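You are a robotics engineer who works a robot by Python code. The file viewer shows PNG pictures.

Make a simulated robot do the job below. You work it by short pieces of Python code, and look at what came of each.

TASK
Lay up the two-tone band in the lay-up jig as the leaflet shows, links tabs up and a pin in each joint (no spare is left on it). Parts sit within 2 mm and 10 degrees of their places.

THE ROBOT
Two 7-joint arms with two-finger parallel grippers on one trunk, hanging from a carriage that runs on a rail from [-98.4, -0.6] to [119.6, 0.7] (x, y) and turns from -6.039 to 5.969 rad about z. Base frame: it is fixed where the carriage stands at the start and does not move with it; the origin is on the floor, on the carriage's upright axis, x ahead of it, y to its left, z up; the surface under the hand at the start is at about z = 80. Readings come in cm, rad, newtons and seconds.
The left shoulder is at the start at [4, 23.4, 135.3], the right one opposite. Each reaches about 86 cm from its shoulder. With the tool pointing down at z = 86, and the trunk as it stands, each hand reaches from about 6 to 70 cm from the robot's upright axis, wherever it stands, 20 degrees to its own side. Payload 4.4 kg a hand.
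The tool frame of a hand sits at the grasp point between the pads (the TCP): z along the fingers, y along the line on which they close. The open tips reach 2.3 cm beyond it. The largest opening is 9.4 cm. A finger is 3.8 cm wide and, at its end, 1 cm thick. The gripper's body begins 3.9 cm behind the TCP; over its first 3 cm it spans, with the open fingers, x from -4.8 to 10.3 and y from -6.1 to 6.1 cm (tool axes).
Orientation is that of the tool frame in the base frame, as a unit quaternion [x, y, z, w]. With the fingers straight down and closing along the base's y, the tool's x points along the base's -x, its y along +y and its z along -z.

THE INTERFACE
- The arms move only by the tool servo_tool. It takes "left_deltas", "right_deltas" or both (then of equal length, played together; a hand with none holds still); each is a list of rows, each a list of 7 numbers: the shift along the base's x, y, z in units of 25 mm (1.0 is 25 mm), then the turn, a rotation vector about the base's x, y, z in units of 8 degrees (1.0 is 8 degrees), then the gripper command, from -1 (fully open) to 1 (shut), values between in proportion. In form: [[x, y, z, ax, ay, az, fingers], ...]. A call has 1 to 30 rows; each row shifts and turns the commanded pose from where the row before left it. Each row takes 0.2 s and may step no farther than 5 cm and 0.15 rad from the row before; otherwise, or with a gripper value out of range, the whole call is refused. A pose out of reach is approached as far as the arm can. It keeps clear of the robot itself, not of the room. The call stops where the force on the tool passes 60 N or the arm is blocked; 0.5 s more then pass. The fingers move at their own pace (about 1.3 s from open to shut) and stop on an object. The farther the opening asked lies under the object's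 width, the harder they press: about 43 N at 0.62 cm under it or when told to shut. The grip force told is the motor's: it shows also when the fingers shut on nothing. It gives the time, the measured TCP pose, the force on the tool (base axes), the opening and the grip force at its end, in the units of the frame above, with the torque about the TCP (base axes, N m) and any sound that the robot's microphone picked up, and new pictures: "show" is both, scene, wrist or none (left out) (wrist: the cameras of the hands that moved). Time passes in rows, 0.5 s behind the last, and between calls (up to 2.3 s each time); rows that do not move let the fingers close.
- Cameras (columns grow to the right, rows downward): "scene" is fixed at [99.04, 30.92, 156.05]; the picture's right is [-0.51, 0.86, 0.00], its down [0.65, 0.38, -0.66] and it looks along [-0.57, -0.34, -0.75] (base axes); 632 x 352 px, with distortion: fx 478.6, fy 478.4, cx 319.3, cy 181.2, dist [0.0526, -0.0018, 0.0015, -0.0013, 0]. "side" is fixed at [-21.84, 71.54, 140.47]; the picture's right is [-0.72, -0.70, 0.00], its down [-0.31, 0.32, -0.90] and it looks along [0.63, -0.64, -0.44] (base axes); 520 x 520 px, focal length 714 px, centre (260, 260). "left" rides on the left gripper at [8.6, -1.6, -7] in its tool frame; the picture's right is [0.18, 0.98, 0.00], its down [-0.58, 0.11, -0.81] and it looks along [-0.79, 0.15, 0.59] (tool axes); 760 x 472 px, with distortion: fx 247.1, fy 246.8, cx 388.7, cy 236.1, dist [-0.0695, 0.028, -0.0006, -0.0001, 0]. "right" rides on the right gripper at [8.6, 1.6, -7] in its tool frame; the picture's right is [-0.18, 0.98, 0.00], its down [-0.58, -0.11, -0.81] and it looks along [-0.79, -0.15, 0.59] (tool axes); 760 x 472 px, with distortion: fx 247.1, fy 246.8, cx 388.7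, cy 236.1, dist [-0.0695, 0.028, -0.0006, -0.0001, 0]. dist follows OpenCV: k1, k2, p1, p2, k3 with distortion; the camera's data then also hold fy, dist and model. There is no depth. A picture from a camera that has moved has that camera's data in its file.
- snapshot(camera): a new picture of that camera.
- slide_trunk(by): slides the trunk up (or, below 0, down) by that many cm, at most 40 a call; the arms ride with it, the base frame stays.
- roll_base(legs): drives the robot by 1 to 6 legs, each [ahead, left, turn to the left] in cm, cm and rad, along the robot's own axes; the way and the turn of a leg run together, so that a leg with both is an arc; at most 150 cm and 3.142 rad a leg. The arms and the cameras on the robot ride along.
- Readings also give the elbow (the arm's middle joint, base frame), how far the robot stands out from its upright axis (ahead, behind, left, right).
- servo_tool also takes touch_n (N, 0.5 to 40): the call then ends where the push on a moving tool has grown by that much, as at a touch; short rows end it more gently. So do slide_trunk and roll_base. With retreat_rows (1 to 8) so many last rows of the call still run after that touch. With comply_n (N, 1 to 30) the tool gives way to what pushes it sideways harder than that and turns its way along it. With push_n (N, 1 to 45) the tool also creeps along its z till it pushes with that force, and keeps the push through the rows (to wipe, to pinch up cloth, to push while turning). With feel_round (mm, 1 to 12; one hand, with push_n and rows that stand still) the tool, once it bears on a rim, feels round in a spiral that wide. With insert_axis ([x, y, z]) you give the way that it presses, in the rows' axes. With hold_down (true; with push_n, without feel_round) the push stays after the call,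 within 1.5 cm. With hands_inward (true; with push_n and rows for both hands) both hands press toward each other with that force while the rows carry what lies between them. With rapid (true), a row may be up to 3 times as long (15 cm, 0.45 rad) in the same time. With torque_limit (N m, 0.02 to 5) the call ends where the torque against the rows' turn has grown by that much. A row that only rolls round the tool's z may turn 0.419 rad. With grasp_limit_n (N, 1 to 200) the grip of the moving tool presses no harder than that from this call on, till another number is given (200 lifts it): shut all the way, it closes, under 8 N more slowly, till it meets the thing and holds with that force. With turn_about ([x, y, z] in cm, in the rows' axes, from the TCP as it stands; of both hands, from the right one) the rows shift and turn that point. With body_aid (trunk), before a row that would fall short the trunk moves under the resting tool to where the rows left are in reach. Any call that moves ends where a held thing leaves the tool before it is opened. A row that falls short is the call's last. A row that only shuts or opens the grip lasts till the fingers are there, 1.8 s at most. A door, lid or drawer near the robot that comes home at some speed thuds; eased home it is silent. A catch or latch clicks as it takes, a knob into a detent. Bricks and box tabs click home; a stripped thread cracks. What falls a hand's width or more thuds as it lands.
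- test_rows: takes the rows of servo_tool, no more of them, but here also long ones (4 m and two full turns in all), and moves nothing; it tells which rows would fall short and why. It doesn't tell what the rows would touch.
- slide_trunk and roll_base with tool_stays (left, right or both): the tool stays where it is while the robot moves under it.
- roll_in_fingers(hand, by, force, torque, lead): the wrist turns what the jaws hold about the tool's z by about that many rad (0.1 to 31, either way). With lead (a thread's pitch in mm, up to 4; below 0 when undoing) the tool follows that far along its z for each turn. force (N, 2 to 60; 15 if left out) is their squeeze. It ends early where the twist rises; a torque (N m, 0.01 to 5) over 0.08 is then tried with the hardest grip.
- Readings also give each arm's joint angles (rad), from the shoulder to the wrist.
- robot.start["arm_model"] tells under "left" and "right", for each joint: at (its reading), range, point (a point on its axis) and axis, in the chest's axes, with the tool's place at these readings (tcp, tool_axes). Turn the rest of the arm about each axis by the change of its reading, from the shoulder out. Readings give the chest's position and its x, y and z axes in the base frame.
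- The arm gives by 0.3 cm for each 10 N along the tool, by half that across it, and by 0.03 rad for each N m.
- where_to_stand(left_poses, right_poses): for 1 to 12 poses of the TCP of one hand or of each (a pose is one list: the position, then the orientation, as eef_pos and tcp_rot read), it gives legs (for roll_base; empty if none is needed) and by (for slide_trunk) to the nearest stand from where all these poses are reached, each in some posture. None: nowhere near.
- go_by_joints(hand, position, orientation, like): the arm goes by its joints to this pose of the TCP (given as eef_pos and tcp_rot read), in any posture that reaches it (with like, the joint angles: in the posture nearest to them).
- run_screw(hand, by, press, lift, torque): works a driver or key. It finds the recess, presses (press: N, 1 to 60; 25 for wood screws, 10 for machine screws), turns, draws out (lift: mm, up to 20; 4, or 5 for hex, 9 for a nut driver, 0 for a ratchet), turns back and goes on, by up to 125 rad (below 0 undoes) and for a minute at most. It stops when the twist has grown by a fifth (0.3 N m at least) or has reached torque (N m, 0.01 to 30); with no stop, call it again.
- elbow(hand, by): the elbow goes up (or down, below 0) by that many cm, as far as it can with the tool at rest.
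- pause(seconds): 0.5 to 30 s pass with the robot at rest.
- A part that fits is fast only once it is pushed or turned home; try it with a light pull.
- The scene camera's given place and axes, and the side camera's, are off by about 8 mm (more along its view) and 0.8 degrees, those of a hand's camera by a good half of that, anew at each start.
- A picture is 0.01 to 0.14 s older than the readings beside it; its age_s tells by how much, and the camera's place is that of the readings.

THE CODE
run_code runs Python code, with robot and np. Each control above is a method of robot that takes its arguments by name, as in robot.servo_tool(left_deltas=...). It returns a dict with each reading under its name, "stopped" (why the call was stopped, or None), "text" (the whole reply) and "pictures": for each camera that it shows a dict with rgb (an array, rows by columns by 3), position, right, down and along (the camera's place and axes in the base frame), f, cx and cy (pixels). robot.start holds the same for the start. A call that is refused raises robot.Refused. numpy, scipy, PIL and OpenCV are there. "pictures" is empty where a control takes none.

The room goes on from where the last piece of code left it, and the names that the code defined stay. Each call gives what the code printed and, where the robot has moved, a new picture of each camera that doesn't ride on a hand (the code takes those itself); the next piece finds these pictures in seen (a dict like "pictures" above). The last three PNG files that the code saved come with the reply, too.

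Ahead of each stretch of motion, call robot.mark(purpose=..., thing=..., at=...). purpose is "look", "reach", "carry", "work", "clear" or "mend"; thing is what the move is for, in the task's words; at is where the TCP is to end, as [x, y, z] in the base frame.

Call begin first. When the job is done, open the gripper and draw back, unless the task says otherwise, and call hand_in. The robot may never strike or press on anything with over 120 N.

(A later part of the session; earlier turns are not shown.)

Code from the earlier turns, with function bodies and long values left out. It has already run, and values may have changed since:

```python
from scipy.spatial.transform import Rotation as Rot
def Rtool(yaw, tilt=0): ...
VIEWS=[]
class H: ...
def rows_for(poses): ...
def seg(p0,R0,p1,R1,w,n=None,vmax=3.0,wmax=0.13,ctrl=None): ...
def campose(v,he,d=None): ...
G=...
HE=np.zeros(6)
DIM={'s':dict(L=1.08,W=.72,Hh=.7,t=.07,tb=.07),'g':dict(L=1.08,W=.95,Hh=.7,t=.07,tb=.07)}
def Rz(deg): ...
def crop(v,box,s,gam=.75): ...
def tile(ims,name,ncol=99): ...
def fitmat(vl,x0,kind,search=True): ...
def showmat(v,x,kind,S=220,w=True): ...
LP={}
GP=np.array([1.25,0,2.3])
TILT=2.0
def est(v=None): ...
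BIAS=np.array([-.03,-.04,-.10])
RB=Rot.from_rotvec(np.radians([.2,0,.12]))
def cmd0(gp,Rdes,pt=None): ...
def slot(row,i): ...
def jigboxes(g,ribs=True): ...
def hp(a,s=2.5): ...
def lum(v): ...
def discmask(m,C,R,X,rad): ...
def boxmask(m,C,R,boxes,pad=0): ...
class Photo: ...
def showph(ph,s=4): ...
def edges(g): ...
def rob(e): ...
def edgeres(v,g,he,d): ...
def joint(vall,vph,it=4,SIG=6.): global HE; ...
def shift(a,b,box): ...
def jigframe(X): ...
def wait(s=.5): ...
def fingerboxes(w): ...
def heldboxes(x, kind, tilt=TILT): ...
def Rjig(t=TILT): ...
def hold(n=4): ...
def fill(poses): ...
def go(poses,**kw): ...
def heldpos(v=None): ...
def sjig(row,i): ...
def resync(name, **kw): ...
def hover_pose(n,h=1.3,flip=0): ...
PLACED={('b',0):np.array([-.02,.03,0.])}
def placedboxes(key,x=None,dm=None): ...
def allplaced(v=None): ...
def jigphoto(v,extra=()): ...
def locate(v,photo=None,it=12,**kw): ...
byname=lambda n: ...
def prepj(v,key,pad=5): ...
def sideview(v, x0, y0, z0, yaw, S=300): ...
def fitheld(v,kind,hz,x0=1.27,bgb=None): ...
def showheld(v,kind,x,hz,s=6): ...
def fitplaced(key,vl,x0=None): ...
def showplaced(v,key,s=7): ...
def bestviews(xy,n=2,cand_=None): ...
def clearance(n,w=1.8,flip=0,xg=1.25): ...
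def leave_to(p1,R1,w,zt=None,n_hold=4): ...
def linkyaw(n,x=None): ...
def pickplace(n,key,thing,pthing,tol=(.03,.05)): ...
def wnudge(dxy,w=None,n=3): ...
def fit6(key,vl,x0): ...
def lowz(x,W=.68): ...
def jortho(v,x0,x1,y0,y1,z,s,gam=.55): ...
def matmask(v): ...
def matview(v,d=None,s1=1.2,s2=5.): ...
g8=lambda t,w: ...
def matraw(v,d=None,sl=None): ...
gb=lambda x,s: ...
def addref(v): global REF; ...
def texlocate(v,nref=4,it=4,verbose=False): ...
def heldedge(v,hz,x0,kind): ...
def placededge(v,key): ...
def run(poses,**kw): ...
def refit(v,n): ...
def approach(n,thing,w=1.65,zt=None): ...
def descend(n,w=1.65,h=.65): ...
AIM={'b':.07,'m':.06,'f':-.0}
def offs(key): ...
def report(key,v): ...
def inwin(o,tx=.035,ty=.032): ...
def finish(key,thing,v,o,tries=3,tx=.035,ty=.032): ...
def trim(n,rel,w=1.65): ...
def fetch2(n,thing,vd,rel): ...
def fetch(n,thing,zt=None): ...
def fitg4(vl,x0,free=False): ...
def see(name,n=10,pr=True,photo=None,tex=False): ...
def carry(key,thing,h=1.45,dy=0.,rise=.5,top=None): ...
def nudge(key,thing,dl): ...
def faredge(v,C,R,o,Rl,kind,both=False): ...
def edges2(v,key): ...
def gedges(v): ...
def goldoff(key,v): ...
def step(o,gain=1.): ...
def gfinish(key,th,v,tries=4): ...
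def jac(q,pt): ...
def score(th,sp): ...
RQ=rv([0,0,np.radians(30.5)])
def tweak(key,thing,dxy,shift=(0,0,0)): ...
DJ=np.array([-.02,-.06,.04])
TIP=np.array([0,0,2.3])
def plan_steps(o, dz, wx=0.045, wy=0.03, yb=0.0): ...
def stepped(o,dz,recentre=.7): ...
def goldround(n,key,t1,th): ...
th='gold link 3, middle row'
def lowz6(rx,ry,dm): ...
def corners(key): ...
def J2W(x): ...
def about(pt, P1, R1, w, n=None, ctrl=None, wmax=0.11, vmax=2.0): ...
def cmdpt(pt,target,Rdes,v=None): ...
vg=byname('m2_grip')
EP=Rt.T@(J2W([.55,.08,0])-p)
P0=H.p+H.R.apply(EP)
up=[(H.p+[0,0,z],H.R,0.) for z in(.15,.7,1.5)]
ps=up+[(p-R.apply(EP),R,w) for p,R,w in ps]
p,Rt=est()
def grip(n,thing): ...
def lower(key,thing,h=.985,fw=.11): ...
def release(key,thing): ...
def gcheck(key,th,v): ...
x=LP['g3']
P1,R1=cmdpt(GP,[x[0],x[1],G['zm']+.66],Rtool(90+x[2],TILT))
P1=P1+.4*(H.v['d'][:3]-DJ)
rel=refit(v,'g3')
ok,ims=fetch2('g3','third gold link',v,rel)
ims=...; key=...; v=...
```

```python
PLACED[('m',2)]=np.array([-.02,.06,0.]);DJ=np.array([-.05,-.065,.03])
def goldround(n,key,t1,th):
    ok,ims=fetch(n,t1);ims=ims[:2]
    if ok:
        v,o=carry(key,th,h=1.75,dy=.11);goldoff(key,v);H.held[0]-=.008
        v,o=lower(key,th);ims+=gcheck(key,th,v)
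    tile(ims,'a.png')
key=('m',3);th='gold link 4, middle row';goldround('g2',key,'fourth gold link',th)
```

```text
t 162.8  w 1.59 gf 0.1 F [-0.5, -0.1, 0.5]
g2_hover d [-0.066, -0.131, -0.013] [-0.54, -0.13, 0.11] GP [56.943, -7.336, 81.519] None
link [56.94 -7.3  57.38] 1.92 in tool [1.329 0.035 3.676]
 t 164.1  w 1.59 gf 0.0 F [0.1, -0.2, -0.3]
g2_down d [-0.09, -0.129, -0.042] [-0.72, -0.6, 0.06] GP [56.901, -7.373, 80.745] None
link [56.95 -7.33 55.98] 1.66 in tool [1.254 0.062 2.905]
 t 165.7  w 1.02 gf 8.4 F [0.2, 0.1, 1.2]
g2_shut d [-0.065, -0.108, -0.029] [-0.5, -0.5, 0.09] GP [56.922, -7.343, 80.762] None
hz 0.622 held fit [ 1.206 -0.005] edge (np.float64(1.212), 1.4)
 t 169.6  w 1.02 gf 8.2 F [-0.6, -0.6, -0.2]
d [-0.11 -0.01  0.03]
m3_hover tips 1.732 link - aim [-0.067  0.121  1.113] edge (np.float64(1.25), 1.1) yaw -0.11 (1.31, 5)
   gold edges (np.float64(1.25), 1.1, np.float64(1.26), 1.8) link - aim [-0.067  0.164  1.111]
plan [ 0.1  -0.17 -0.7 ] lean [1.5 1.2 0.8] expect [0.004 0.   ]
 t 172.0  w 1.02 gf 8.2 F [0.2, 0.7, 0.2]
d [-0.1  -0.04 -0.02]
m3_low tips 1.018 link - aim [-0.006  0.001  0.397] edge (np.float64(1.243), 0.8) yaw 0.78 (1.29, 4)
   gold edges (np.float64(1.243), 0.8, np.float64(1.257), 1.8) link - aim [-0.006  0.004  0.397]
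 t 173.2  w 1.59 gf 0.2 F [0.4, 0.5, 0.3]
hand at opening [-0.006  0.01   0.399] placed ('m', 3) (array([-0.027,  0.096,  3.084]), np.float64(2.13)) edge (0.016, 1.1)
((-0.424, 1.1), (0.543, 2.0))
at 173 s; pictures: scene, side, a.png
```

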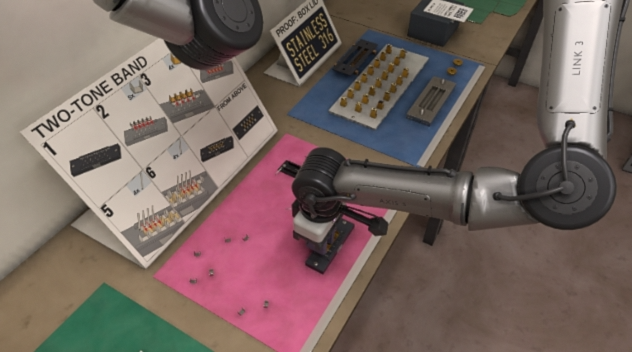

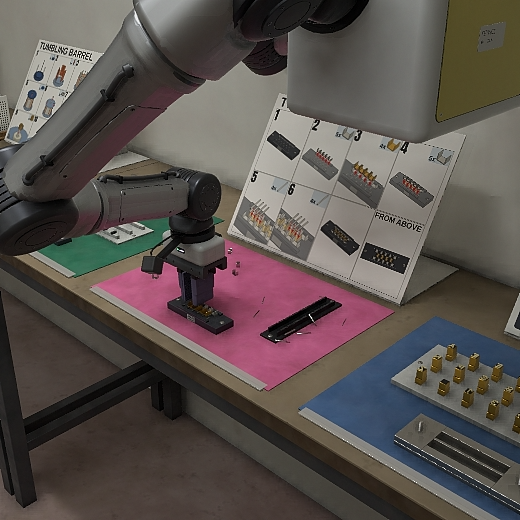

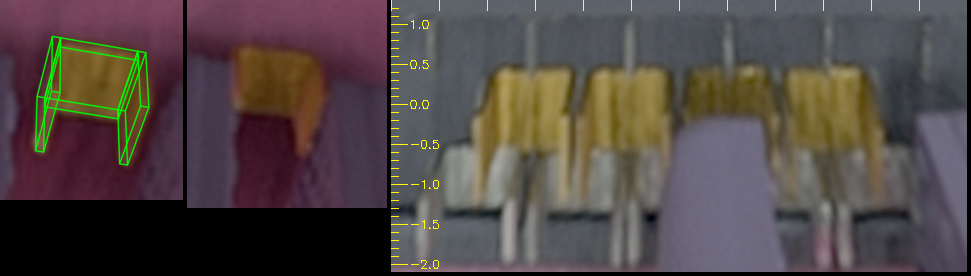

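```python
PLACED[('m',3)]=np.array([-.02,.05,1.]);AIM['f']=.055
def Rjig(t=None): return Rtool(90+np.degrees(G['jpsi']),TILT if t is None else t)
_hb=heldboxes
def heldboxes(x,kind,tilt=None): return _hb(x,kind,TILT if tilt is None else tilt)
def band(v,s=80): return jortho(v,-3.6,3.6,-2.1,1.6,0,s)
def frontround(n,key,t1,th,auto=True,h=.985):
    ok,ims=fetch(n,t1);ims=ims[:2]
    if ok:
        v,o=carry(key,th,h=1.75,dy=.11);x,e=fitheld(v,'s',H.hz,H.held[0],jigboxes(G)+allplaced());print('held fit',np.round(x,3))
        v,o=lower(key,th,h=h)
        if auto and inwin(o,.04,.035) and o[2]<.45 and abs(x[0]-H.held[0]-.03)<.05: v=release(key,th)
        else: print('NOT RELEASED')
        ims.append(band(v))
    tile(ims,'a.png')
print(clearance('s11',1.65))
key=('f',0);th='steel link 1, front row';frontround('s11',key,'sixth steel link',th,auto=False)
```

```text
(1.23, 's10')
 t 177.5  w 1.59 gf 0.1 F [-0.1, 0.5, -0.1]
s11_hover d [-0.037, -0.076, -0.046] [0.1, 0.44, 0.26] GP [64.629, -10.897, 81.487] None
link [ 64.61 -10.45 -45.45] 1.77 in tool [ 1.46  -0.412  3.641]
 t 178.8  w 1.59 gf 0.1 F [0.8, -0.5, -0.4]
s11_down d [-0.001, -0.024, 0.055] [-0.15, 0.31, -0.09] GP [64.645, -10.446, 80.871] None
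link [ 64.57 -10.42 -44.24] 1.35 in tool [ 1.242 -0.074  3.031]
 t 179.5  w 1.59 gf 0.0 F [-0.1, -0.4, 1.6]
s11_down2 d [0.022, -0.065, 0.023] [-0.2, 0.31, -0.23] GP [64.617, -10.437, 80.758] None
link [ 64.55 -10.41 -44.46] 1.17 in tool [ 1.242 -0.066  2.918]
 t 180.9  w 0.97 gf 19.4 F [0.7, -0.6, 0.5]
s11_shut d [0.019, -0.072, 0.021] [-0.18, 0.31, -0.24] GP [64.614, -10.444, 80.755] None
hz 0.615 held fit [ 1.202 -0.016] edge (np.float64(1.2), 1.3)
 t 186.2  w 0.97 gf 19.0 F [0.3, 0.0, 0.5]
d [-0.1   0.04 -0.08]
f0_hover tips 1.626 link - aim [-0.038  0.183  1.015] edge (np.float64(1.214), 0.7) yaw -0.03 (1.35, 2)
held fit [1.166 0.001]
plan [ 0.1  -0.17 -0.6 ] lean [0.  1.3 0.8] expect [0.033 0.011]
 t 188.6  w 0.97 gf 18.9 F [-0.4, -0.6, -0.6]
d [-0.17  0.    0.07]
f0_low tips 1.141 link - aim [-0.036  0.008  0.53 ] edge (np.float64(1.199), 1.3) yaw 0.51 (1.25, 6)
NOT RELEASED
at 189 s; pictures: scene, side, a.png
```

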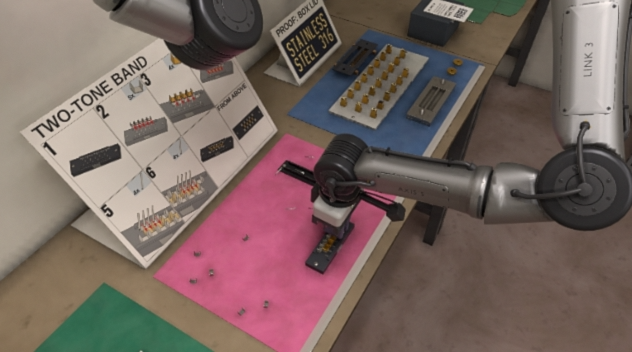

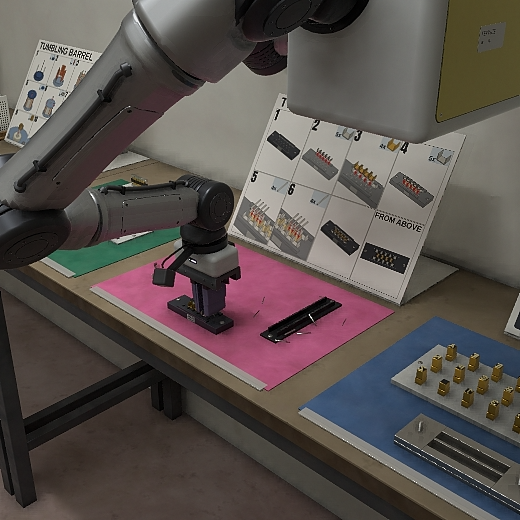

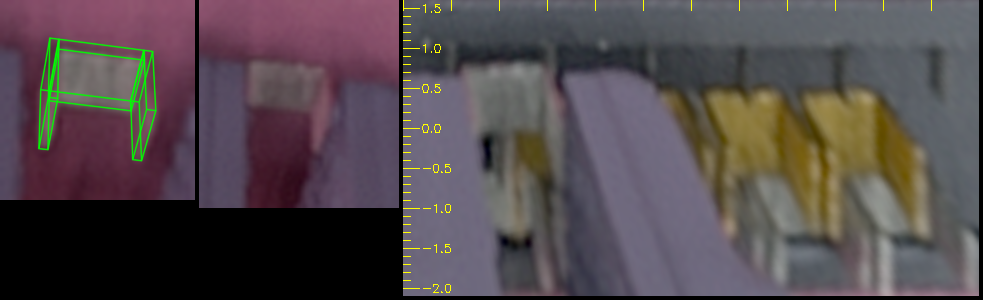

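```python
def adjust(key,thing,sh,R1=None):
    R1=H.R if R1 is None else R1;p1=H.p+H.R.apply(TIP)+np.array(sh)-R1.apply(TIP)
    robot.mark(purpose='carry',thing=thing,at=[float(a) for a in p1])
    go(seg(H.p,H.R,p1,R1,0.,n=2)+hold(5));v=see('%s%d_adj'%key,pr=False);print('d',np.round(v['d'][:3],2));return v,report(key,v)
v,o=adjust(key,th,[0,0,-.17],RB.inv()*Rjig())
if inwin(o,.04,.035) and o[2]<.45: v=release(key,th)
tile([band(v)]+showplaced(v,key if key in PLACED else ('m',0),5),'a.png')
```

```text
t 190.1  w 0.97 gf 19.2 F [0.0, 0.0, -0.1]
d [-0.1  -0.02  0.04]
f0_adj tips 0.946 link - aim [ 0.041 -0.016  0.334] edge (np.float64(1.205), 1.0) yaw -0.04 (1.28, 4)
at 190 s; pictures: scene, side, a.png
```

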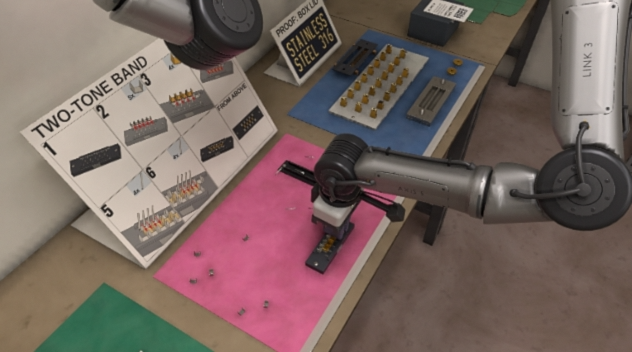

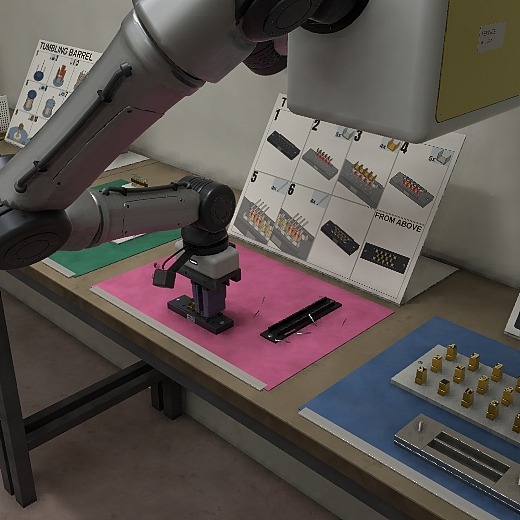

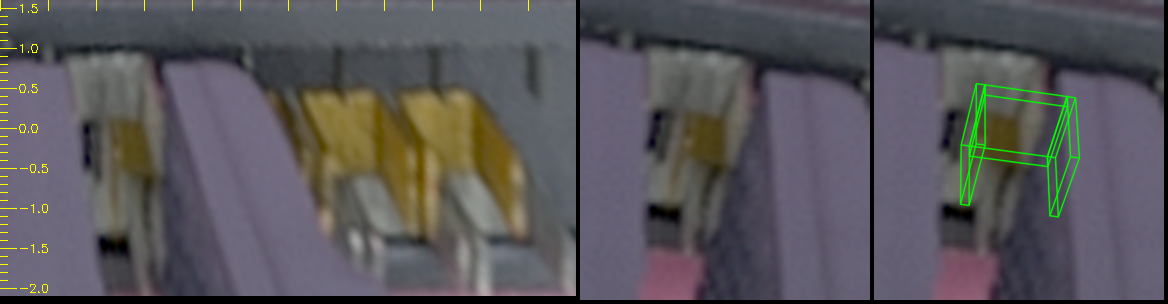

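```python
def roll(key,thing,dx):
    ang=-dx/H.held[0];R1=H.R*Rot.from_rotvec([0,0,-ang]);robot.mark(purpose='carry',thing=thing,at=[float(a) for a in H.p])
    go([(H.p,R1,0.)]+hold(4));v=see('%s%d_adj'%key,pr=False);print('d',np.round(v['d'][:3],2));return v,report(key,v)
v,o=roll(key,th,-.021)
if inwin(o,.04,.035) and o[2]<.45: v=release(key,th)
tile([band(v)]+showplaced(v,key if key in PLACED else ('m',0),5),'a.png')
```

```text
t 191.2  w 0.97 gf 18.6 F [0.6, -0.3, 0.0]
d [-0.11 -0.02  0.04]
f0_adj tips 0.946 link - aim [ 0.01  -0.012  0.334] edge (np.float64(1.21), 0.9) yaw 0.96 (1.27, 5)
 t 192.4  w 1.67 gf 0.0 F [-0.2, 0.2, 0.4]
hand at opening [ 0.012 -0.01   0.331] placed ('f', 0) (array([-0.057,  0.004, -0.141]), np.float64(2.03)) edge (0.014, 2.4)
at 192 s; pictures: scene, side, a.png
```

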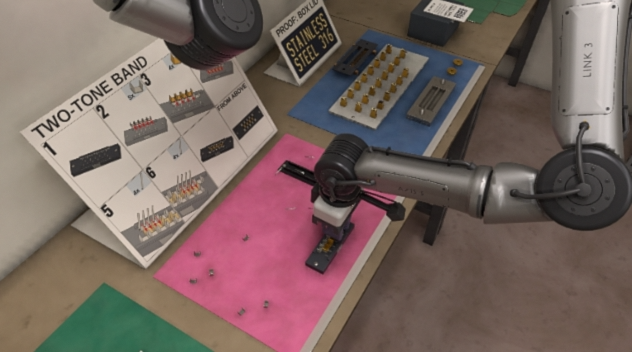

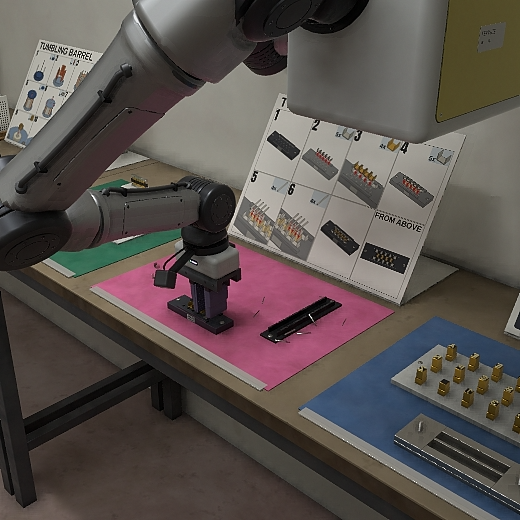

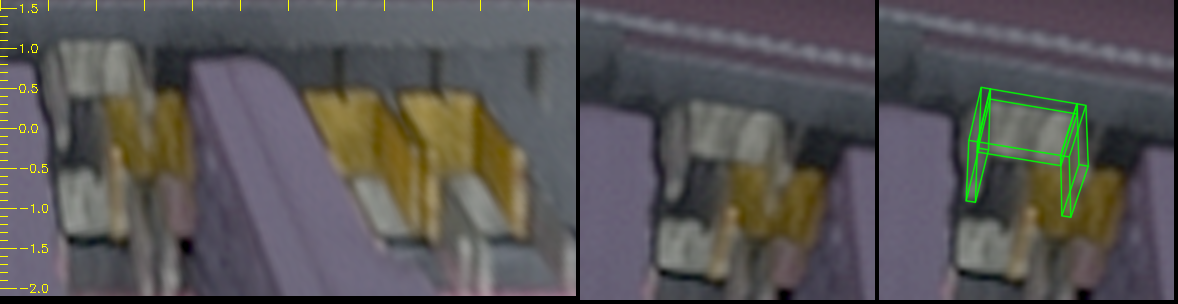

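```python
PLACED[('f',0)]=np.array([-.02,.014,0.]);AIM['f']=.045;DJ=np.array([-.08,-.04,.02])
def plan_steps(o,dz,wx=.035,wy=.03):
    best=None
    for a in range(-4,5):
        for b in range(-4,5):
            r=o[:2]+(RQ@[a*.1,b*.1,0])[:2];c=(max(abs(r[0])-.025,0)/wx)**2+(r[1]/wy)**2+.1*(r[0]/wx)**2
            if best is None or c<best[0]: best=(c,a,b,r)
    _,a,b,r=best;cx=-np.clip(r[0],-.025,.025) if abs(r[0])>.018 else 0.
    return RQ@[a*.1,b*.1,round(dz*10)/10],Rot.from_rotvec(H.R.apply([0,0,1])*cx/H.held[0]),r+[cx,0]
def carry(key,thing,h=1.45,dy=0.,rise=.5,top=None):
    p1,R1=cmd0(slot(*key)+[0,AIM[key[0]]+dy,h-H.hz],Rjig(),H.held);p1=p1-DJ
    robot.mark(purpose='carry',thing=thing,at=[float(a) for a in p1+[0,0,.97-h]])
    zt=p1[2]+1.4 if top is None else top;up=H.p+[0,0,rise]
    first=[(H.p+[0,0,rise*s],H.R,0.) for s in([.3,1] if rise<1 else [.1,.45,1])]
    go(first+seg(up,H.R,p1,R1,0.,vmax=2.6,ctrl=[np.r_[up[:2],zt+1],np.r_[p1[:2],zt]])+hold(6))
    v=see('%s%d_hover'%key,pr=False);print('d',np.round(v['d'][:3],2));return v,report(key,v)
def frontround(n,key,t1,th,h=.975):
    ok,ims=fetch(n,t1);ims=ims[:2]
    if ok:
        v,o=carry(key,th,h=1.75,dy=.11);he=heldedge(v,H.hz,H.held[0],'s')
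        v,o=lower(key,th,h=h);he=heldedge(v,H.hz,H.held[0],'s')
        if inwin(o,.038,.038) and o[2]<.45 and abs(he[0]-H.held[0])<.04: v=release(key,th)
        else: print('NOT RELEASED')
        ims.append(band(v))
    tile(ims,'a.png')
key=('f',1);th='steel link 2, front row';frontround('s10',key,'seventh steel link',th)
```

```text
t 196.7  w 1.67 gf 0.0 F [-0.9, 0.2, 0.3]
s10_hover d [-0.027, 0.03, 0.017] [-0.46, 0.46, 0.16] GP [62.468, -7.75, 81.547] None
link [62.51 -7.76 -9.57] 2.28 in tool [1.307 0.055 3.705]
 t 198.0  w 1.67 gf 0.1 F [-1.1, -0.1, 0.7]
s10_down d [-0.079, -0.017, 0.035] [-0.42, 0.13, -0.1] GP [62.465, -7.792, 80.819] None
link [62.52 -7.76 -9.07] 1.94 in tool [1.317 0.045 2.977]
 t 200.0  w 1.0 gf 4.9 F [0.0, -1.0, -0.6]
s10_shut d [-0.072, -0.005, 0.001] [-0.38, 0.13, -0.1] GP [62.472, -7.778, 80.786] None
hz 0.645 held fit [ 1.24  -0.007] edge (np.float64(1.221), 1.9)
 t 204.7  w 1.01 gf 5.5 F [0.5, -0.9, 0.0]
d [-0.11  0.01  0.02]
f1_hover tips 1.733 link - aim [-0.034  0.133  1.09 ] edge (np.float64(1.239), 0.8) yaw 0.05 (1.26, 4)
plan [-0.04 -0.14 -0.8 ] lean [ 0.  -0.  -1.2] expect [-0.045 -0.004]
 t 207.1  w 1.01 gf 5.3 F [-0.3, -0.5, 0.1]
d [-0.1   0.02  0.03]
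f1_low tips 0.947 link - aim [-0.054  0.036  0.304] edge (np.float64(1.249), 0.6) yaw -1.19 (1.28, 8)
NOT RELEASED
at 207 s; pictures: scene, side, a.png
```

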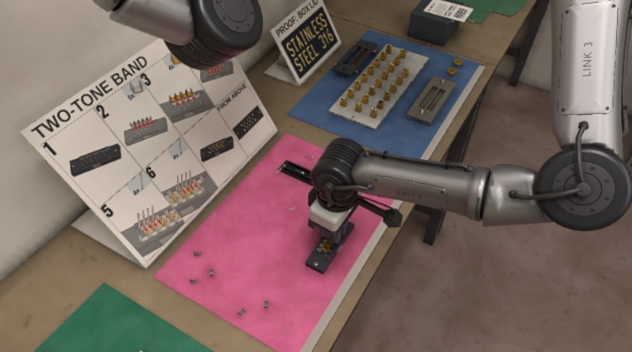

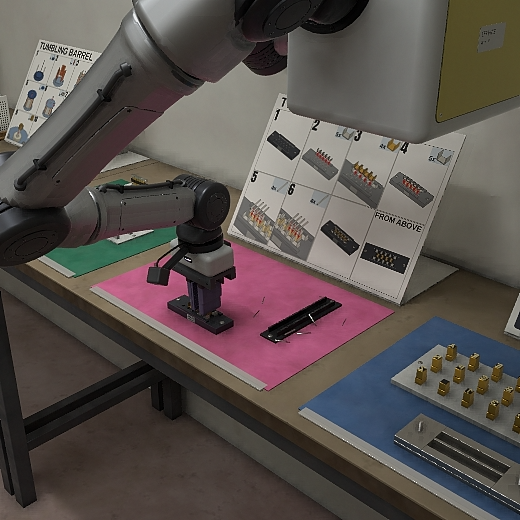

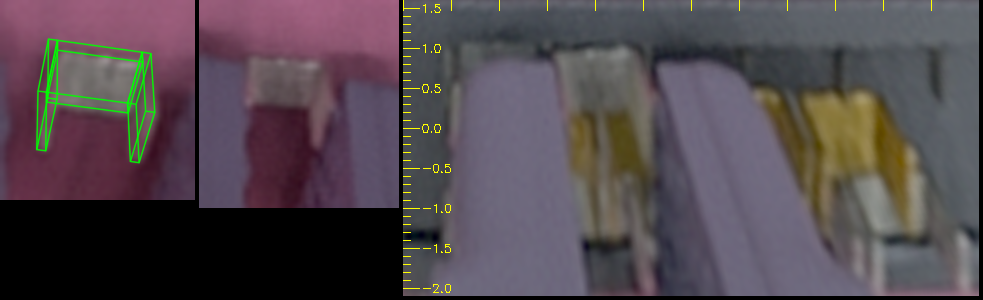

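```python
v,o=adjust(key,th,RQ@[.1,-.1,0],H.R*Rot.from_rotvec([0,0,-np.radians(2.4)]))
if inwin(o,.038,.038) and o[2]<.45: v=release(key,th)
tile([band(v)],'a.png')
```

```text
t 208.6  w 1.01 gf 5.3 F [0.2, 0.1, -0.8]
d [-0.13 -0.04 -0.03]
f1_adj tips 0.887 link - aim [ 0.015 -0.063  0.244] edge (np.float64(1.273), 0.3) yaw 1.15 (1.24, 3)
at 209 s; pictures: scene, side, a.png
```

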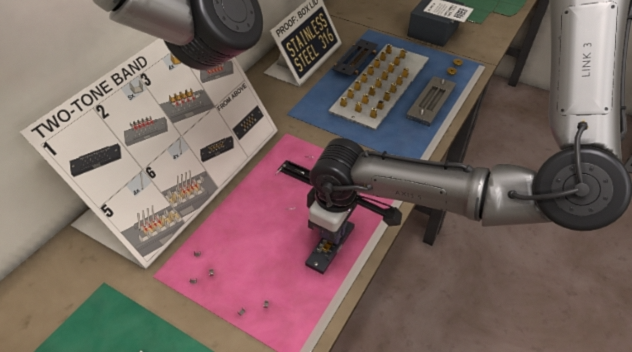

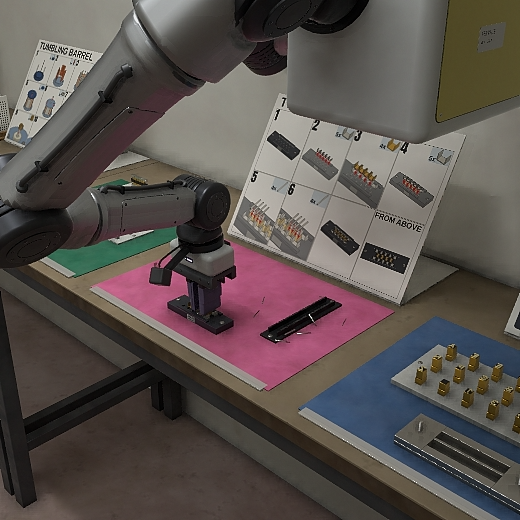

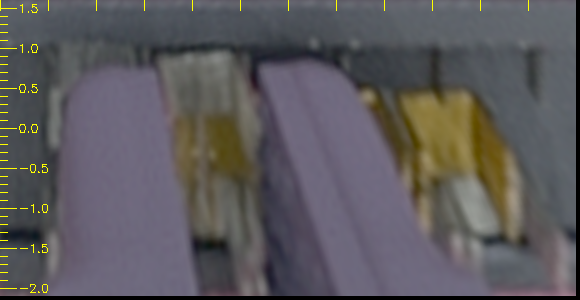

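```python
v,o=adjust(key,th,RQ@[0,.1,.06],H.R*Rot.from_rotvec([0,0,np.radians(1.2)]))
if inwin(o,.038,.04) and o[2]<.45: v=release(key,th)
tile([band(v)],'a.png')
vv=[w for w in VIEWS if w['name'][:2]=='f1'];p0,R0_=est(vv[0])
for w in vv:
    p,Rt=est(w);print(w['name'],'cmd',np.round((w['cmd'][0]-vv[0]['cmd'][0])@RQ*10,2),'true',np.round((p-p0)@RQ*10,2),'rot',np.round(np.degrees(Rot.from_matrix(Rt@R0_.T).as_rotvec())@RQ,2),w['chest'])
```

```text
t 210.1  w 1.01 gf 5.6 F [0.9, -0.5, 0.3]
d [-0.08 -0.06 -0.  ]
f1_adj tips 0.976 link - aim [0.026 0.005 0.332] edge (np.float64(1.239), 0.7) yaw 0.14 (1.27, 3)
 t 212.0  w 2.02 gf 0.2 F [0.6, 0.7, 0.1]
hand at opening [ 0.02  -0.003  0.324] placed ('f', 1) (array([-0.022,  0.05 ,  5.756]), np.float64(2.33)) edge (0.045, 1.6)
f1_hover cmd [0. 0. 0.] true [0. 0. 0.] rot [0. 0. 0.] [ 21.84   0.14 135.43]
f1_low cmd [-0.99 -0.68 -8.03] true [-0.88 -0.65 -7.87] rot [ 0.06 -0.03 -1.25] [ 21.84   0.14 135.43]
f1_adj cmd [ 0.01 -1.68 -8.03] true [-0.4  -2.06 -8.47] rot [ 0.03 -0.05  1.1 ] [ 21.85   0.15 135.43]
f1_adj cmd [ 0.01 -0.68 -7.43] true [-0.14 -1.45 -7.59] rot [ 0.06 -0.06  0.09] [ 21.84   0.14 135.4 ]
f1_open cmd [ 0.01 -0.68 -7.43] true [-0.22 -1.48 -7.67] rot [ 0.04 -0.04  0.08] [ 21.84   0.14 135.4 ]
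at 212 s; pictures: scene, side, a.png
```

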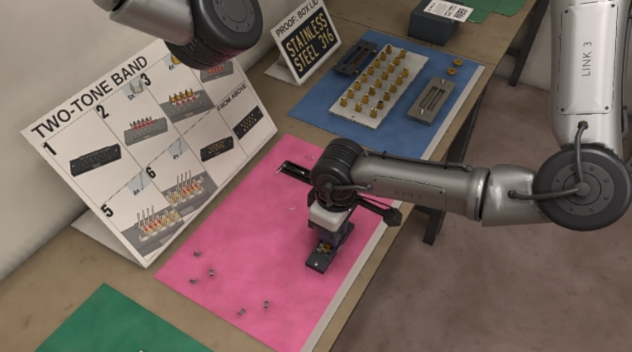

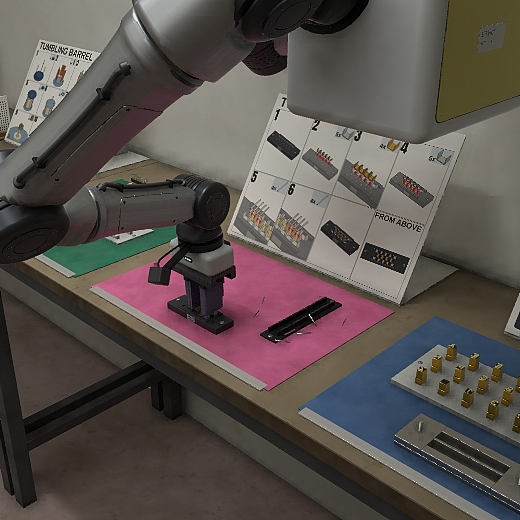

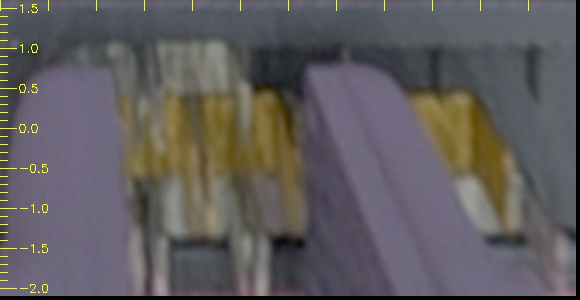

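```python
PLACED[('f',1)]=np.array([-.01,.045,0.])
def frontround(n,key,t1,th,h=.985):
    ok,ims=fetch(n,t1);ims=ims[:2]
    if ok:
        v,o=carry(key,th,h=1.75,dy=.11);ims.append(band(v))
        v,o=lower(key,th,h=h);he=heldedge(v,H.hz,H.held[0],'s')
        if inwin(o,.04,.038) and o[2]<.45: v=release(key,th)
        else: print('NOT RELEASED')
        ims.append(band(v))
    tile(ims,'a.png')
key=('f',2);th='steel link 3, front row';frontround('s8',key,'eighth steel link',th)
```

```text
t 216.9  w 1.6 gf 0.0 F [0.2, 0.6, -0.1]
s8_hover d [-0.086, 0.064, -0.003] [-0.48, 0.39, -0.13] GP [74.628, 0.585, 81.526] None
link [74.77  0.58 -8.62] 2.21 in tool [1.326 0.154 3.683]
 t 218.2  w 1.6 gf 0.1 F [-0.1, 0.3, 0.7]
s8_down d [-0.0, 0.018, 0.002] [-0.61, 0.35, -0.22] GP [74.821, 0.559, 80.791] None
link [74.78  0.6  -6.7 ] 1.66 in tool [ 1.307 -0.048  2.949]
 t 219.2  w 0.98 gf 18.4 F [0.5, 0.6, 0.0]
s8_shut d [-0.005, 0.02, -0.001] [-0.61, 0.33, -0.21] GP [74.816, 0.562, 80.789] None
hz 0.648 held fit [ 1.29  -0.031] edge (np.float64(1.268), 1.8)
 t 224.5  w 0.97 gf 17.7 F [-0.5, 0.3, -0.6]
d [-0.08  0.03 -0.05]
f2_hover tips 1.673 link - aim [-0.006  0.151  1.025] edge (np.float64(1.265), 0.9) yaw -0.11 (1.28, 3)
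plan [-0.04 -0.14 -0.7 ] lean [ 0.  -0.  -1.1] expect [-0.016  0.014]
 t 226.9  w 0.97 gf 18.1 F [0.1, -0.1, -0.1]
d [-0.11  0.06 -0.02]
f2_low tips 0.971 link - aim [-0.044  0.089  0.322] edge (np.float64(1.28), 0.9) yaw -1.14 (1.28, 4)
NOT RELEASED
at 227 s; pictures: scene, side, a.png
```

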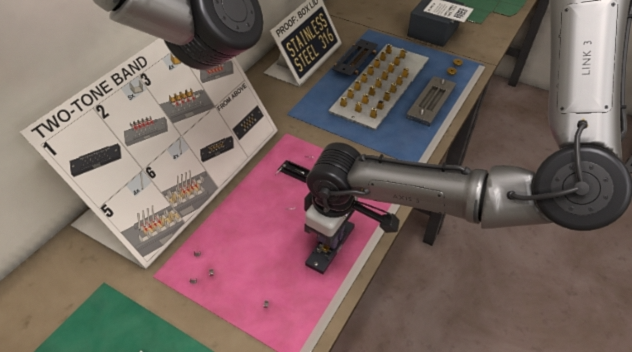

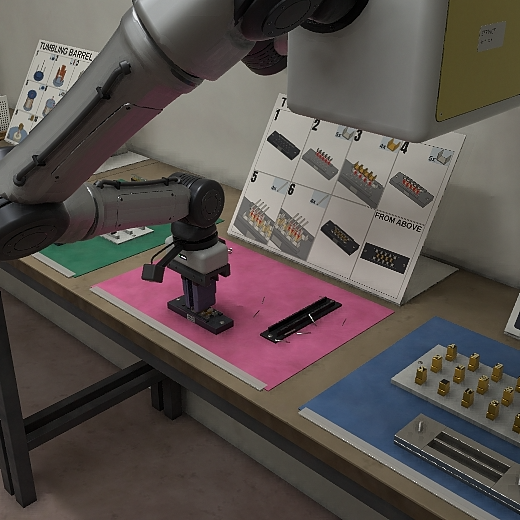

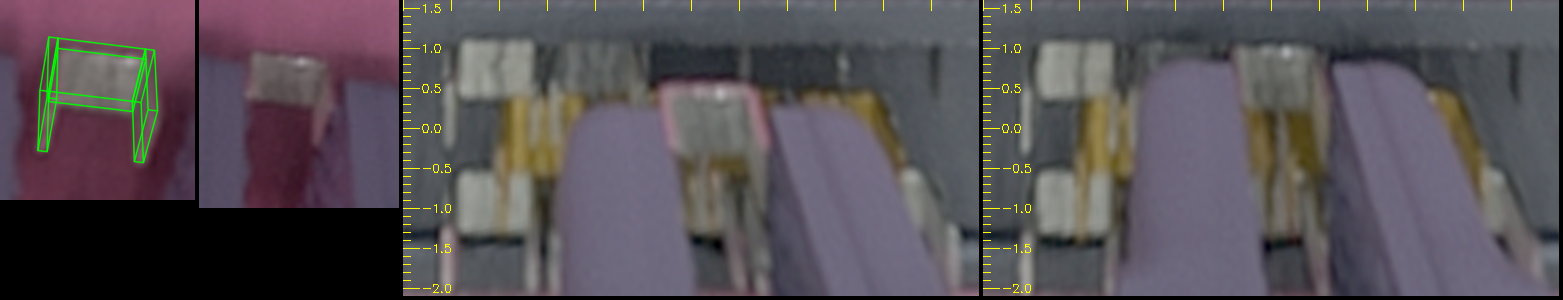

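```python
DJ=np.array([-.09,.01,0.])
def fixstep(key,th,o,h=.975):
    p1,R1=stepped(o,h-H.hz-o[2],.5);robot.mark(purpose='carry',thing=th,at=[float(a) for a in p1])
    go(seg(H.p,H.R,p1,R1,0.,n=2)+hold(5));v=see('%s%d_adj'%key,pr=False);print('d',np.round(v['d'][:3],2));return v,report(key,v)
v,o=fixstep(key,th,offs(key))
if inwin(o,.04,.038) and o[2]<.45: v=release(key,th)
tile([band(v)],'a.png')
```

```text
plan [ 0.05 -0.09  0.  ] lean [ 0. -0. -0.] expect [0.007 0.003]
 t 228.4  w 0.97 gf 17.9 F [0.0, 1.0, -0.1]
d [-0.08  0.01 -0.02]
f2_adj tips 0.961 link - aim [ 0.022 -0.028  0.313] edge (np.float64(1.298), 0.6) yaw -1.15 (1.29, 5)
 t 229.6  w 1.67 gf 0.1 F [0.2, -0.3, 0.0]
hand at opening [ 0.019 -0.024  0.311] placed ('f', 2) (array([-0.021,  0.032,  4.458]), np.float64(1.8)) edge (0.062, 1.6)
at 230 s; pictures: scene, side, a.png
```

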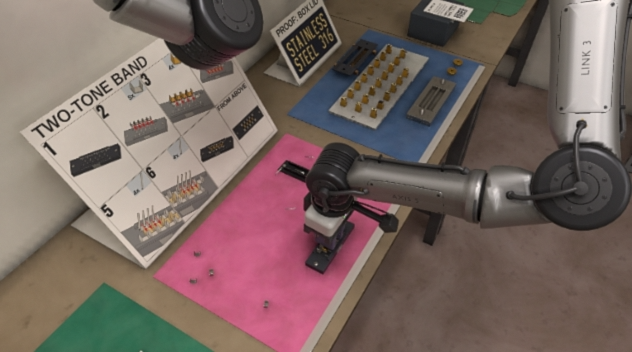

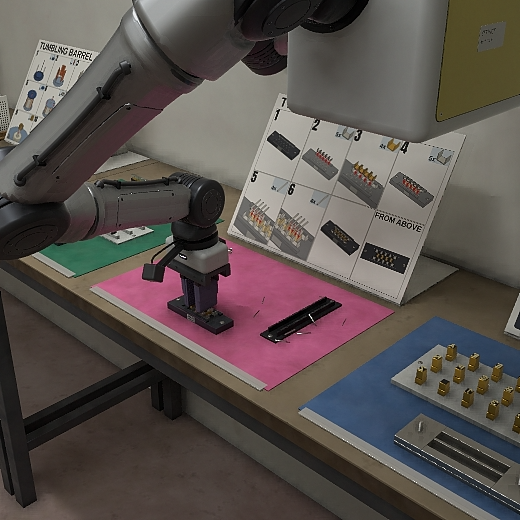

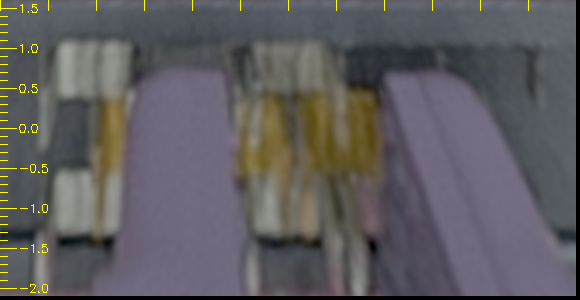

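```python
PLACED[('f',2)]=np.array([-.01,.04,0.])
def frontround(n,key,t1,th,h=.985):
    ok,ims=fetch(n,t1);ims=ims[:2]
    if ok:
        v,o=carry(key,th,h=1.75,dy=.11);ims.append(band(v))
        v,o=lower(key,th,h=h)
        if not inwin(o,.04,.038) and o[2]<.5: v,o=fixstep(key,th,o,h)
        if inwin(o,.04,.038) and o[2]<.45: v=release(key,th)
        else: print('NOT RELEASED')
        ims.append(band(v))
    tile(ims,'a.png')
key=('f',3);th='steel link 4, front row';frontround('s5',key,'ninth steel link',th)
```

```text
t 233.8  w 1.67 gf 0.0 F [0.8, 0.0, -0.2]
s5_hover d [-0.051, -0.074, 0.034] [-0.64, -0.05, -0.08] GP [71.527, 3.218, 81.563] None
link [71.61  3.39 27.94] 2.12 in tool [1.432 0.163 3.715]
 t 235.0  w 1.67 gf 0.1 F [0.2, 0.4, -0.2]
s5_down d [-0.024, 0.047, 0.093] [-0.85, 0.02, -0.13] GP [71.614, 3.469, 80.863] None
link [71.62  3.39 28.13] 1.62 in tool [ 1.203 -0.035  3.025]
 t 235.7  w 1.67 gf 0.1 F [-0.3, 0.2, 0.2]
s5_down2 d [-0.028, 0.015, 0.078] [-0.85, 0.06, -0.19] GP [71.578, 3.421, 80.774] None
link [71.62  3.39 27.67] 1.54 in tool [1.224 0.023 2.935]
 t 237.3  w 1.01 gf 4.4 F [0.8, -1.0, -0.2]
s5_shut d [-0.065, -0.004, 0.057] [-0.69, 0.18, 0.21] GP [71.529, 3.406, 80.757] None
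hz 0.616 held fit [1.158 0.   ] edge (np.float64(1.145), 2.4)
 t 241.8  w 1.0 gf 16.3 F [-0.3, -0.9, -0.2]
d [-0.17  0.01  0.01]
f3_hover tips 1.747 link - aim [-0.074  0.077  1.136] edge (np.float64(1.177), 0.9) yaw -0.16 (1.29, 4)
plan [ 0.05 -0.09 -0.8 ] lean [ 0.  -0.  -1.2] expect [ 0.    -0.009]
 t 244.2  w 1.0 gf 16.6 F [0.4, -0.3, -0.4]
d [-0.19 -0.06  0.06]
f3_low tips 1.001 link - aim [-0.065 -0.062  0.39 ] edge (np.float64(1.179), 0.6) yaw -1.37 (1.31, 4)
plan [0.09 0.05 0.  ] lean [-0.   0.   1.1] expect [ 0.    -0.011]
 t 245.7  w 1.0 gf 16.7 F [0.0, -0.9, -0.8]
d [-0.16 -0.04  0.03]
f3_adj tips 0.998 link - aim [ 0.008 -0.004  0.387] edge (np.float64(1.165), 0.6) yaw -0.38 (1.29, 5)
 t 246.7  w 1.66 gf 0.0 F [0.0, 0.4, 0.3]
hand at opening [ 0.01  -0.002  0.387] placed ('f', 3) (array([0.001, 0.004, 1.993]), np.float64(1.78)) edge (0.008, 1.0)
at 247 s; pictures: scene, side, a.png
```

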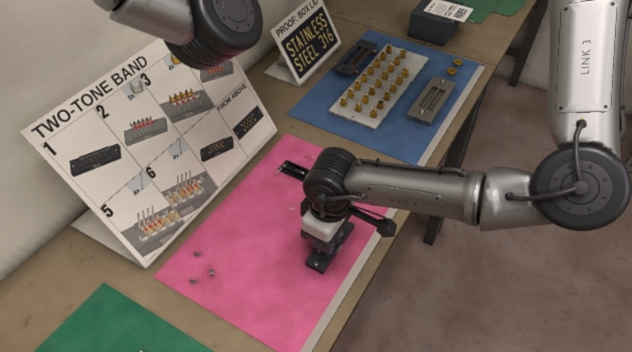

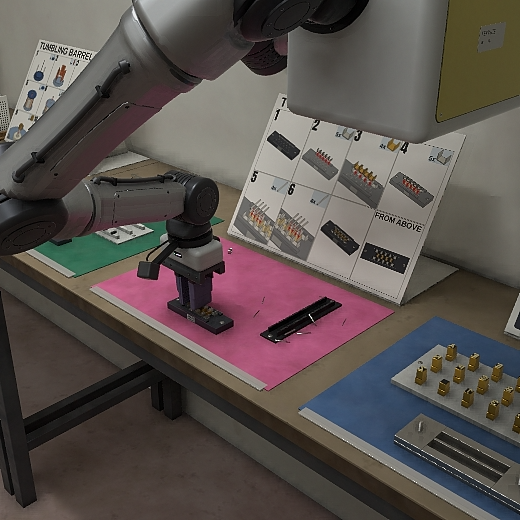

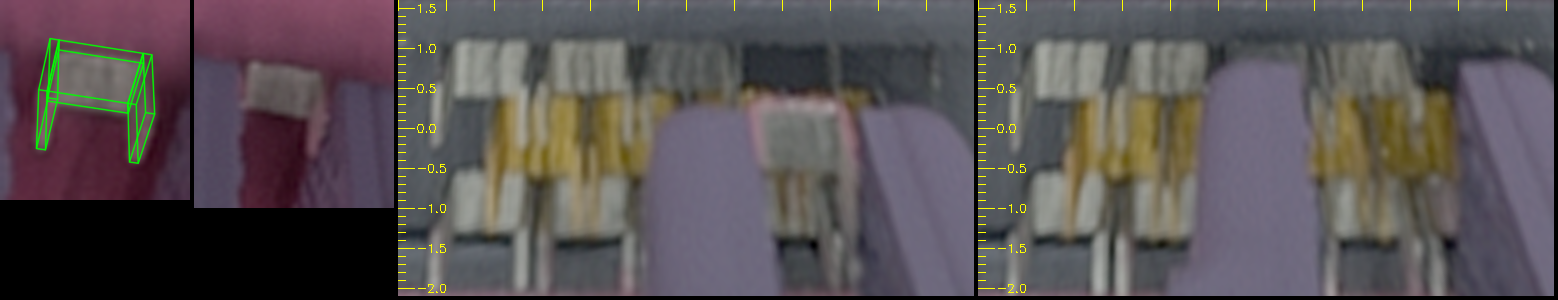

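```python
PLACED[('f',3)]=np.array([0,.01,0.])
cand=[v for v in VIEWS if v['name'] in('s8_hover','s8_down','s5_hover','s5_down','s10_hover','s11_hover','s10_down','s11_down')];ims=[]
for n in['s6','s7','s12']:
    vl=bestviews(LP[n],2)
    if vl:
        x,e=fitmat(vl,LP[n],'s',True);LP[n]=x;print(n,np.round(x,2),round(e,2),[v['name'] for v in vl],clearance(n,1.7));ims.append(showmat(vl[0],x,'s',180))
x=LP['s6'];y=LP['s7'];Rt=Rtool(90+x[2]).as_matrix()
q=(np.r_[y[:2],0]+np.array([[a*.52,b*.35,0] for a in(-1,1) for b in(-1,1)])@Rz(y[2]).T-np.r_[x[:2],0])@Rt;print(np.round(q[:,:2],2).tolist(),'tip line there',np.round(.62-q[:,0]*np.tan(np.radians(8)),2))
p1,R1=cmd0([x[0],x[1],G['zm']+.6],Rtool(90+x[2],8));print(robot.test_rows(left_deltas=rows_for([(H.p+[0,0,2],H.R,1.65),(p1,R1,1.65)]))['text'])
tile(ims,'a.png')
```

```text
s6 [71.6  -8.53 41.1 ] 4.3 ['s11_down', 's10_down'] (0.0, 's7')
s7 [ 74.26 -10.04 -57.6 ] 10.07 ['s11_down', 's10_down'] (0.38, 's6')
s12 [ 69.83 -13.3  -53.49] 2.29 ['s11_hover', 's11_down'] (3.16, 's6')
[[-2.31, 0.75], [-2.42, 1.44], [-3.34, 0.59], [-3.45, 1.28]] tip line there [0.94 0.96 1.09 1.1 ]
every row is in reach
at 247 s; pictures: scene, side, a.png
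```

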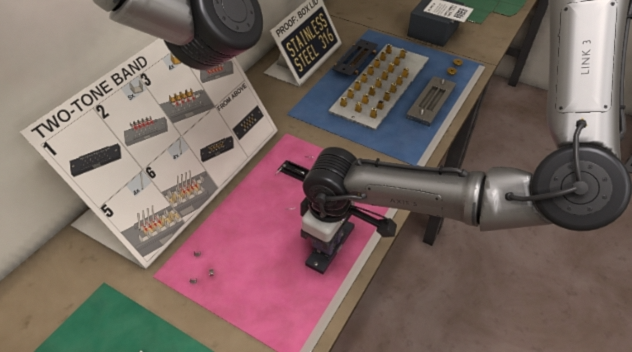

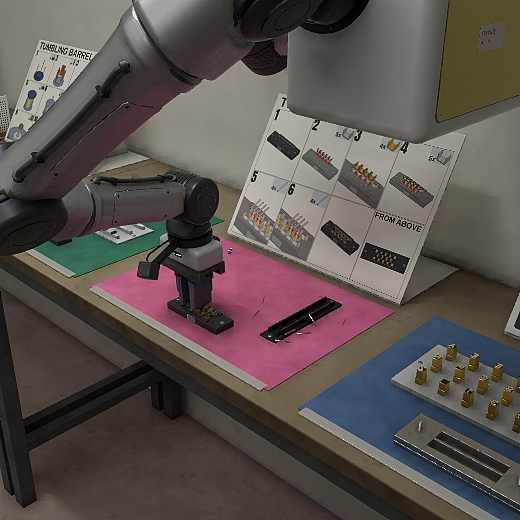

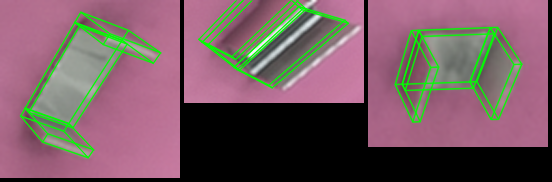

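```python
TILT=8.;LP['s6'][2]=45;DJ=np.array([-.15,-.03,.02])
key=('f',4);th='steel link 5, front row';frontround('s6',key,'tenth steel link',th,h=1.03)
```

```text
t 251.6  w 1.66 gf 0.0 F [0.6, 0.9, 0.7]
s6_hover d [-0.126, -0.061, 0.016] [-0.33, -0.06, -0.09] GP [71.476, -8.609, 81.553] None
link [71.57 -8.53 41.56] 1.83 in tool [1.447 0.128 3.698]
 t 252.9  w 1.66 gf 0.1 F [0.1, 0.0, 0.8]
s6_down d [-0.178, -0.07, -0.071] [-0.51, -0.07, 0.07] GP [71.452, -8.574, 80.709] None
link [71.56 -8.54 42.  ] 1.53 in tool [1.285 0.11  2.869]
 t 254.1  w 0.98 gf 20.2 F [-0.6, 0.7, 0.3]
s6_shut d [-0.167, -0.058, -0.026] [-0.54, -0.07, 0.07] GP [71.463, -8.563, 80.754] None
hz 0.613 held fit [ 1.269 -0.019] edge (np.float64(1.247), 3.1)
 t 259.6  w 0.97 gf 20.1 F [0.4, -0.2, 0.2]
d [-0.21 -0.03  0.06]
f4_hover tips 1.774 link - aim [-0.082  0.081  1.168] edge (np.float64(1.282), 0.9) yaw -0.12 (1.52, 6)
plan [ 0.05 -0.09 -0.8 ] lean [ 0.  -0.2 -1.1] expect [-0.006 -0.006]
 t 262.0  w 0.97 gf 20.1 F [0.3, -0.4, -0.6]
d [-0.18 -0.06  0.1 ]
f4_low tips 1.043 link - aim [ 0.001 -0.027  0.437] edge (np.float64(1.269), 2.2) yaw -1.17 (1.52, 2)
 t 263.4  w 1.66 gf 0.0 F [0.5, 0.3, 0.3]
hand at opening [ 0.004 -0.029  0.337] placed ('f', 4) (array([ 0.026, -0.027,  0.787]), np.float64(2.08)) edge (-0.002, 2.0)
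at 263 s; pictures: scene, side, a.png
```

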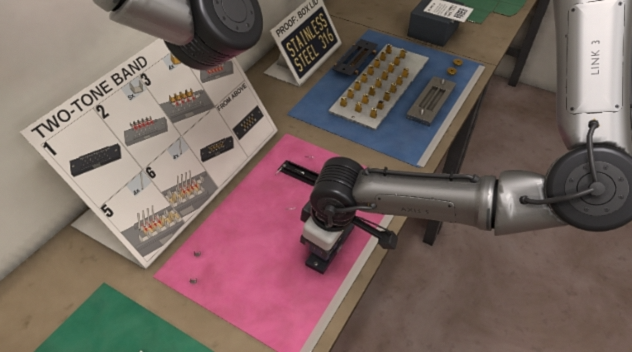

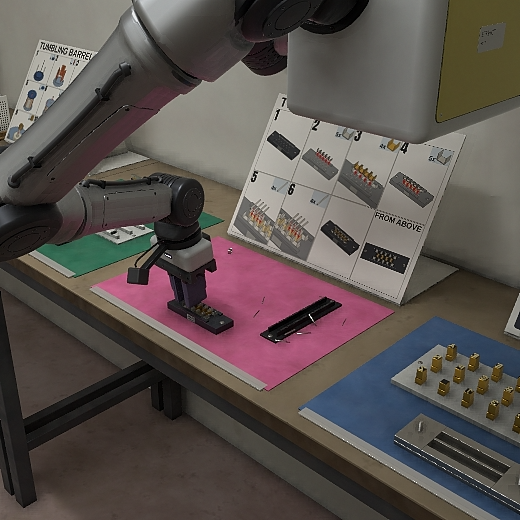

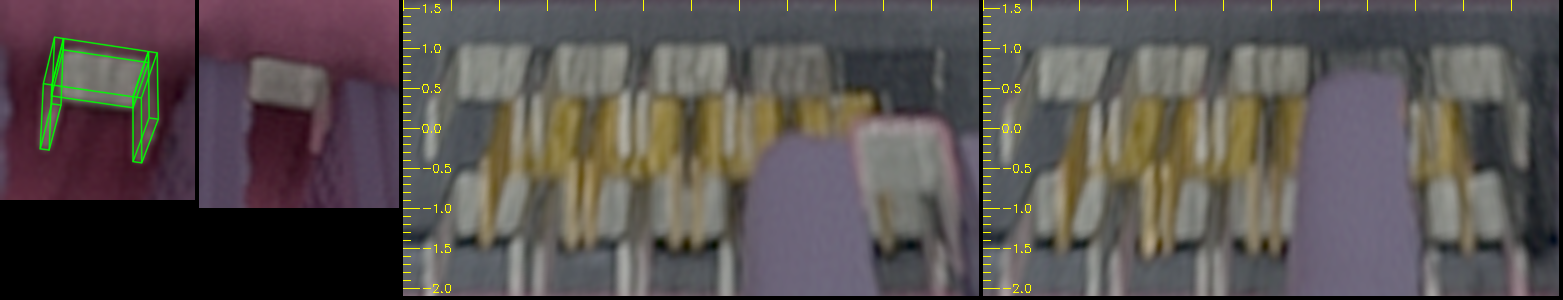

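```python
PLACED[('f',4)]=np.array([.01,0.,0.]);TILT=0.
R1=RB.inv()*Rtool(96,0);p1=np.array([55.9,1.9,85.1])
robot.mark(purpose='reach',thing='first pin',at=[50.1,-1.0,82.6])
leave_to(p1,R1,1.0,None,3);v=see('band1',16,photo=True);addref(v)
tile([jortho(v,-3.5,3.5,-1.9,1.7,.15,200,.7)],'a.png');print(np.round(jigframe(campose(v,HE,v['d'])[0]),2))
tile([crop(v,(0,20,280,260),4,.6)],'b.png')
```

```text
t 265.7  w 1.13 gf 0.0 F [-0.5, -0.4, -0.7]
band1 d [-0.156, -0.116, 0.075] [-0.56, 0.31, -0.28] GP [55.577, 2.965, 82.764] (1.23, 6)
[-2.43  3.77 10.4 ]
at 266 s; pictures: scene, side, a.png, b.png
```

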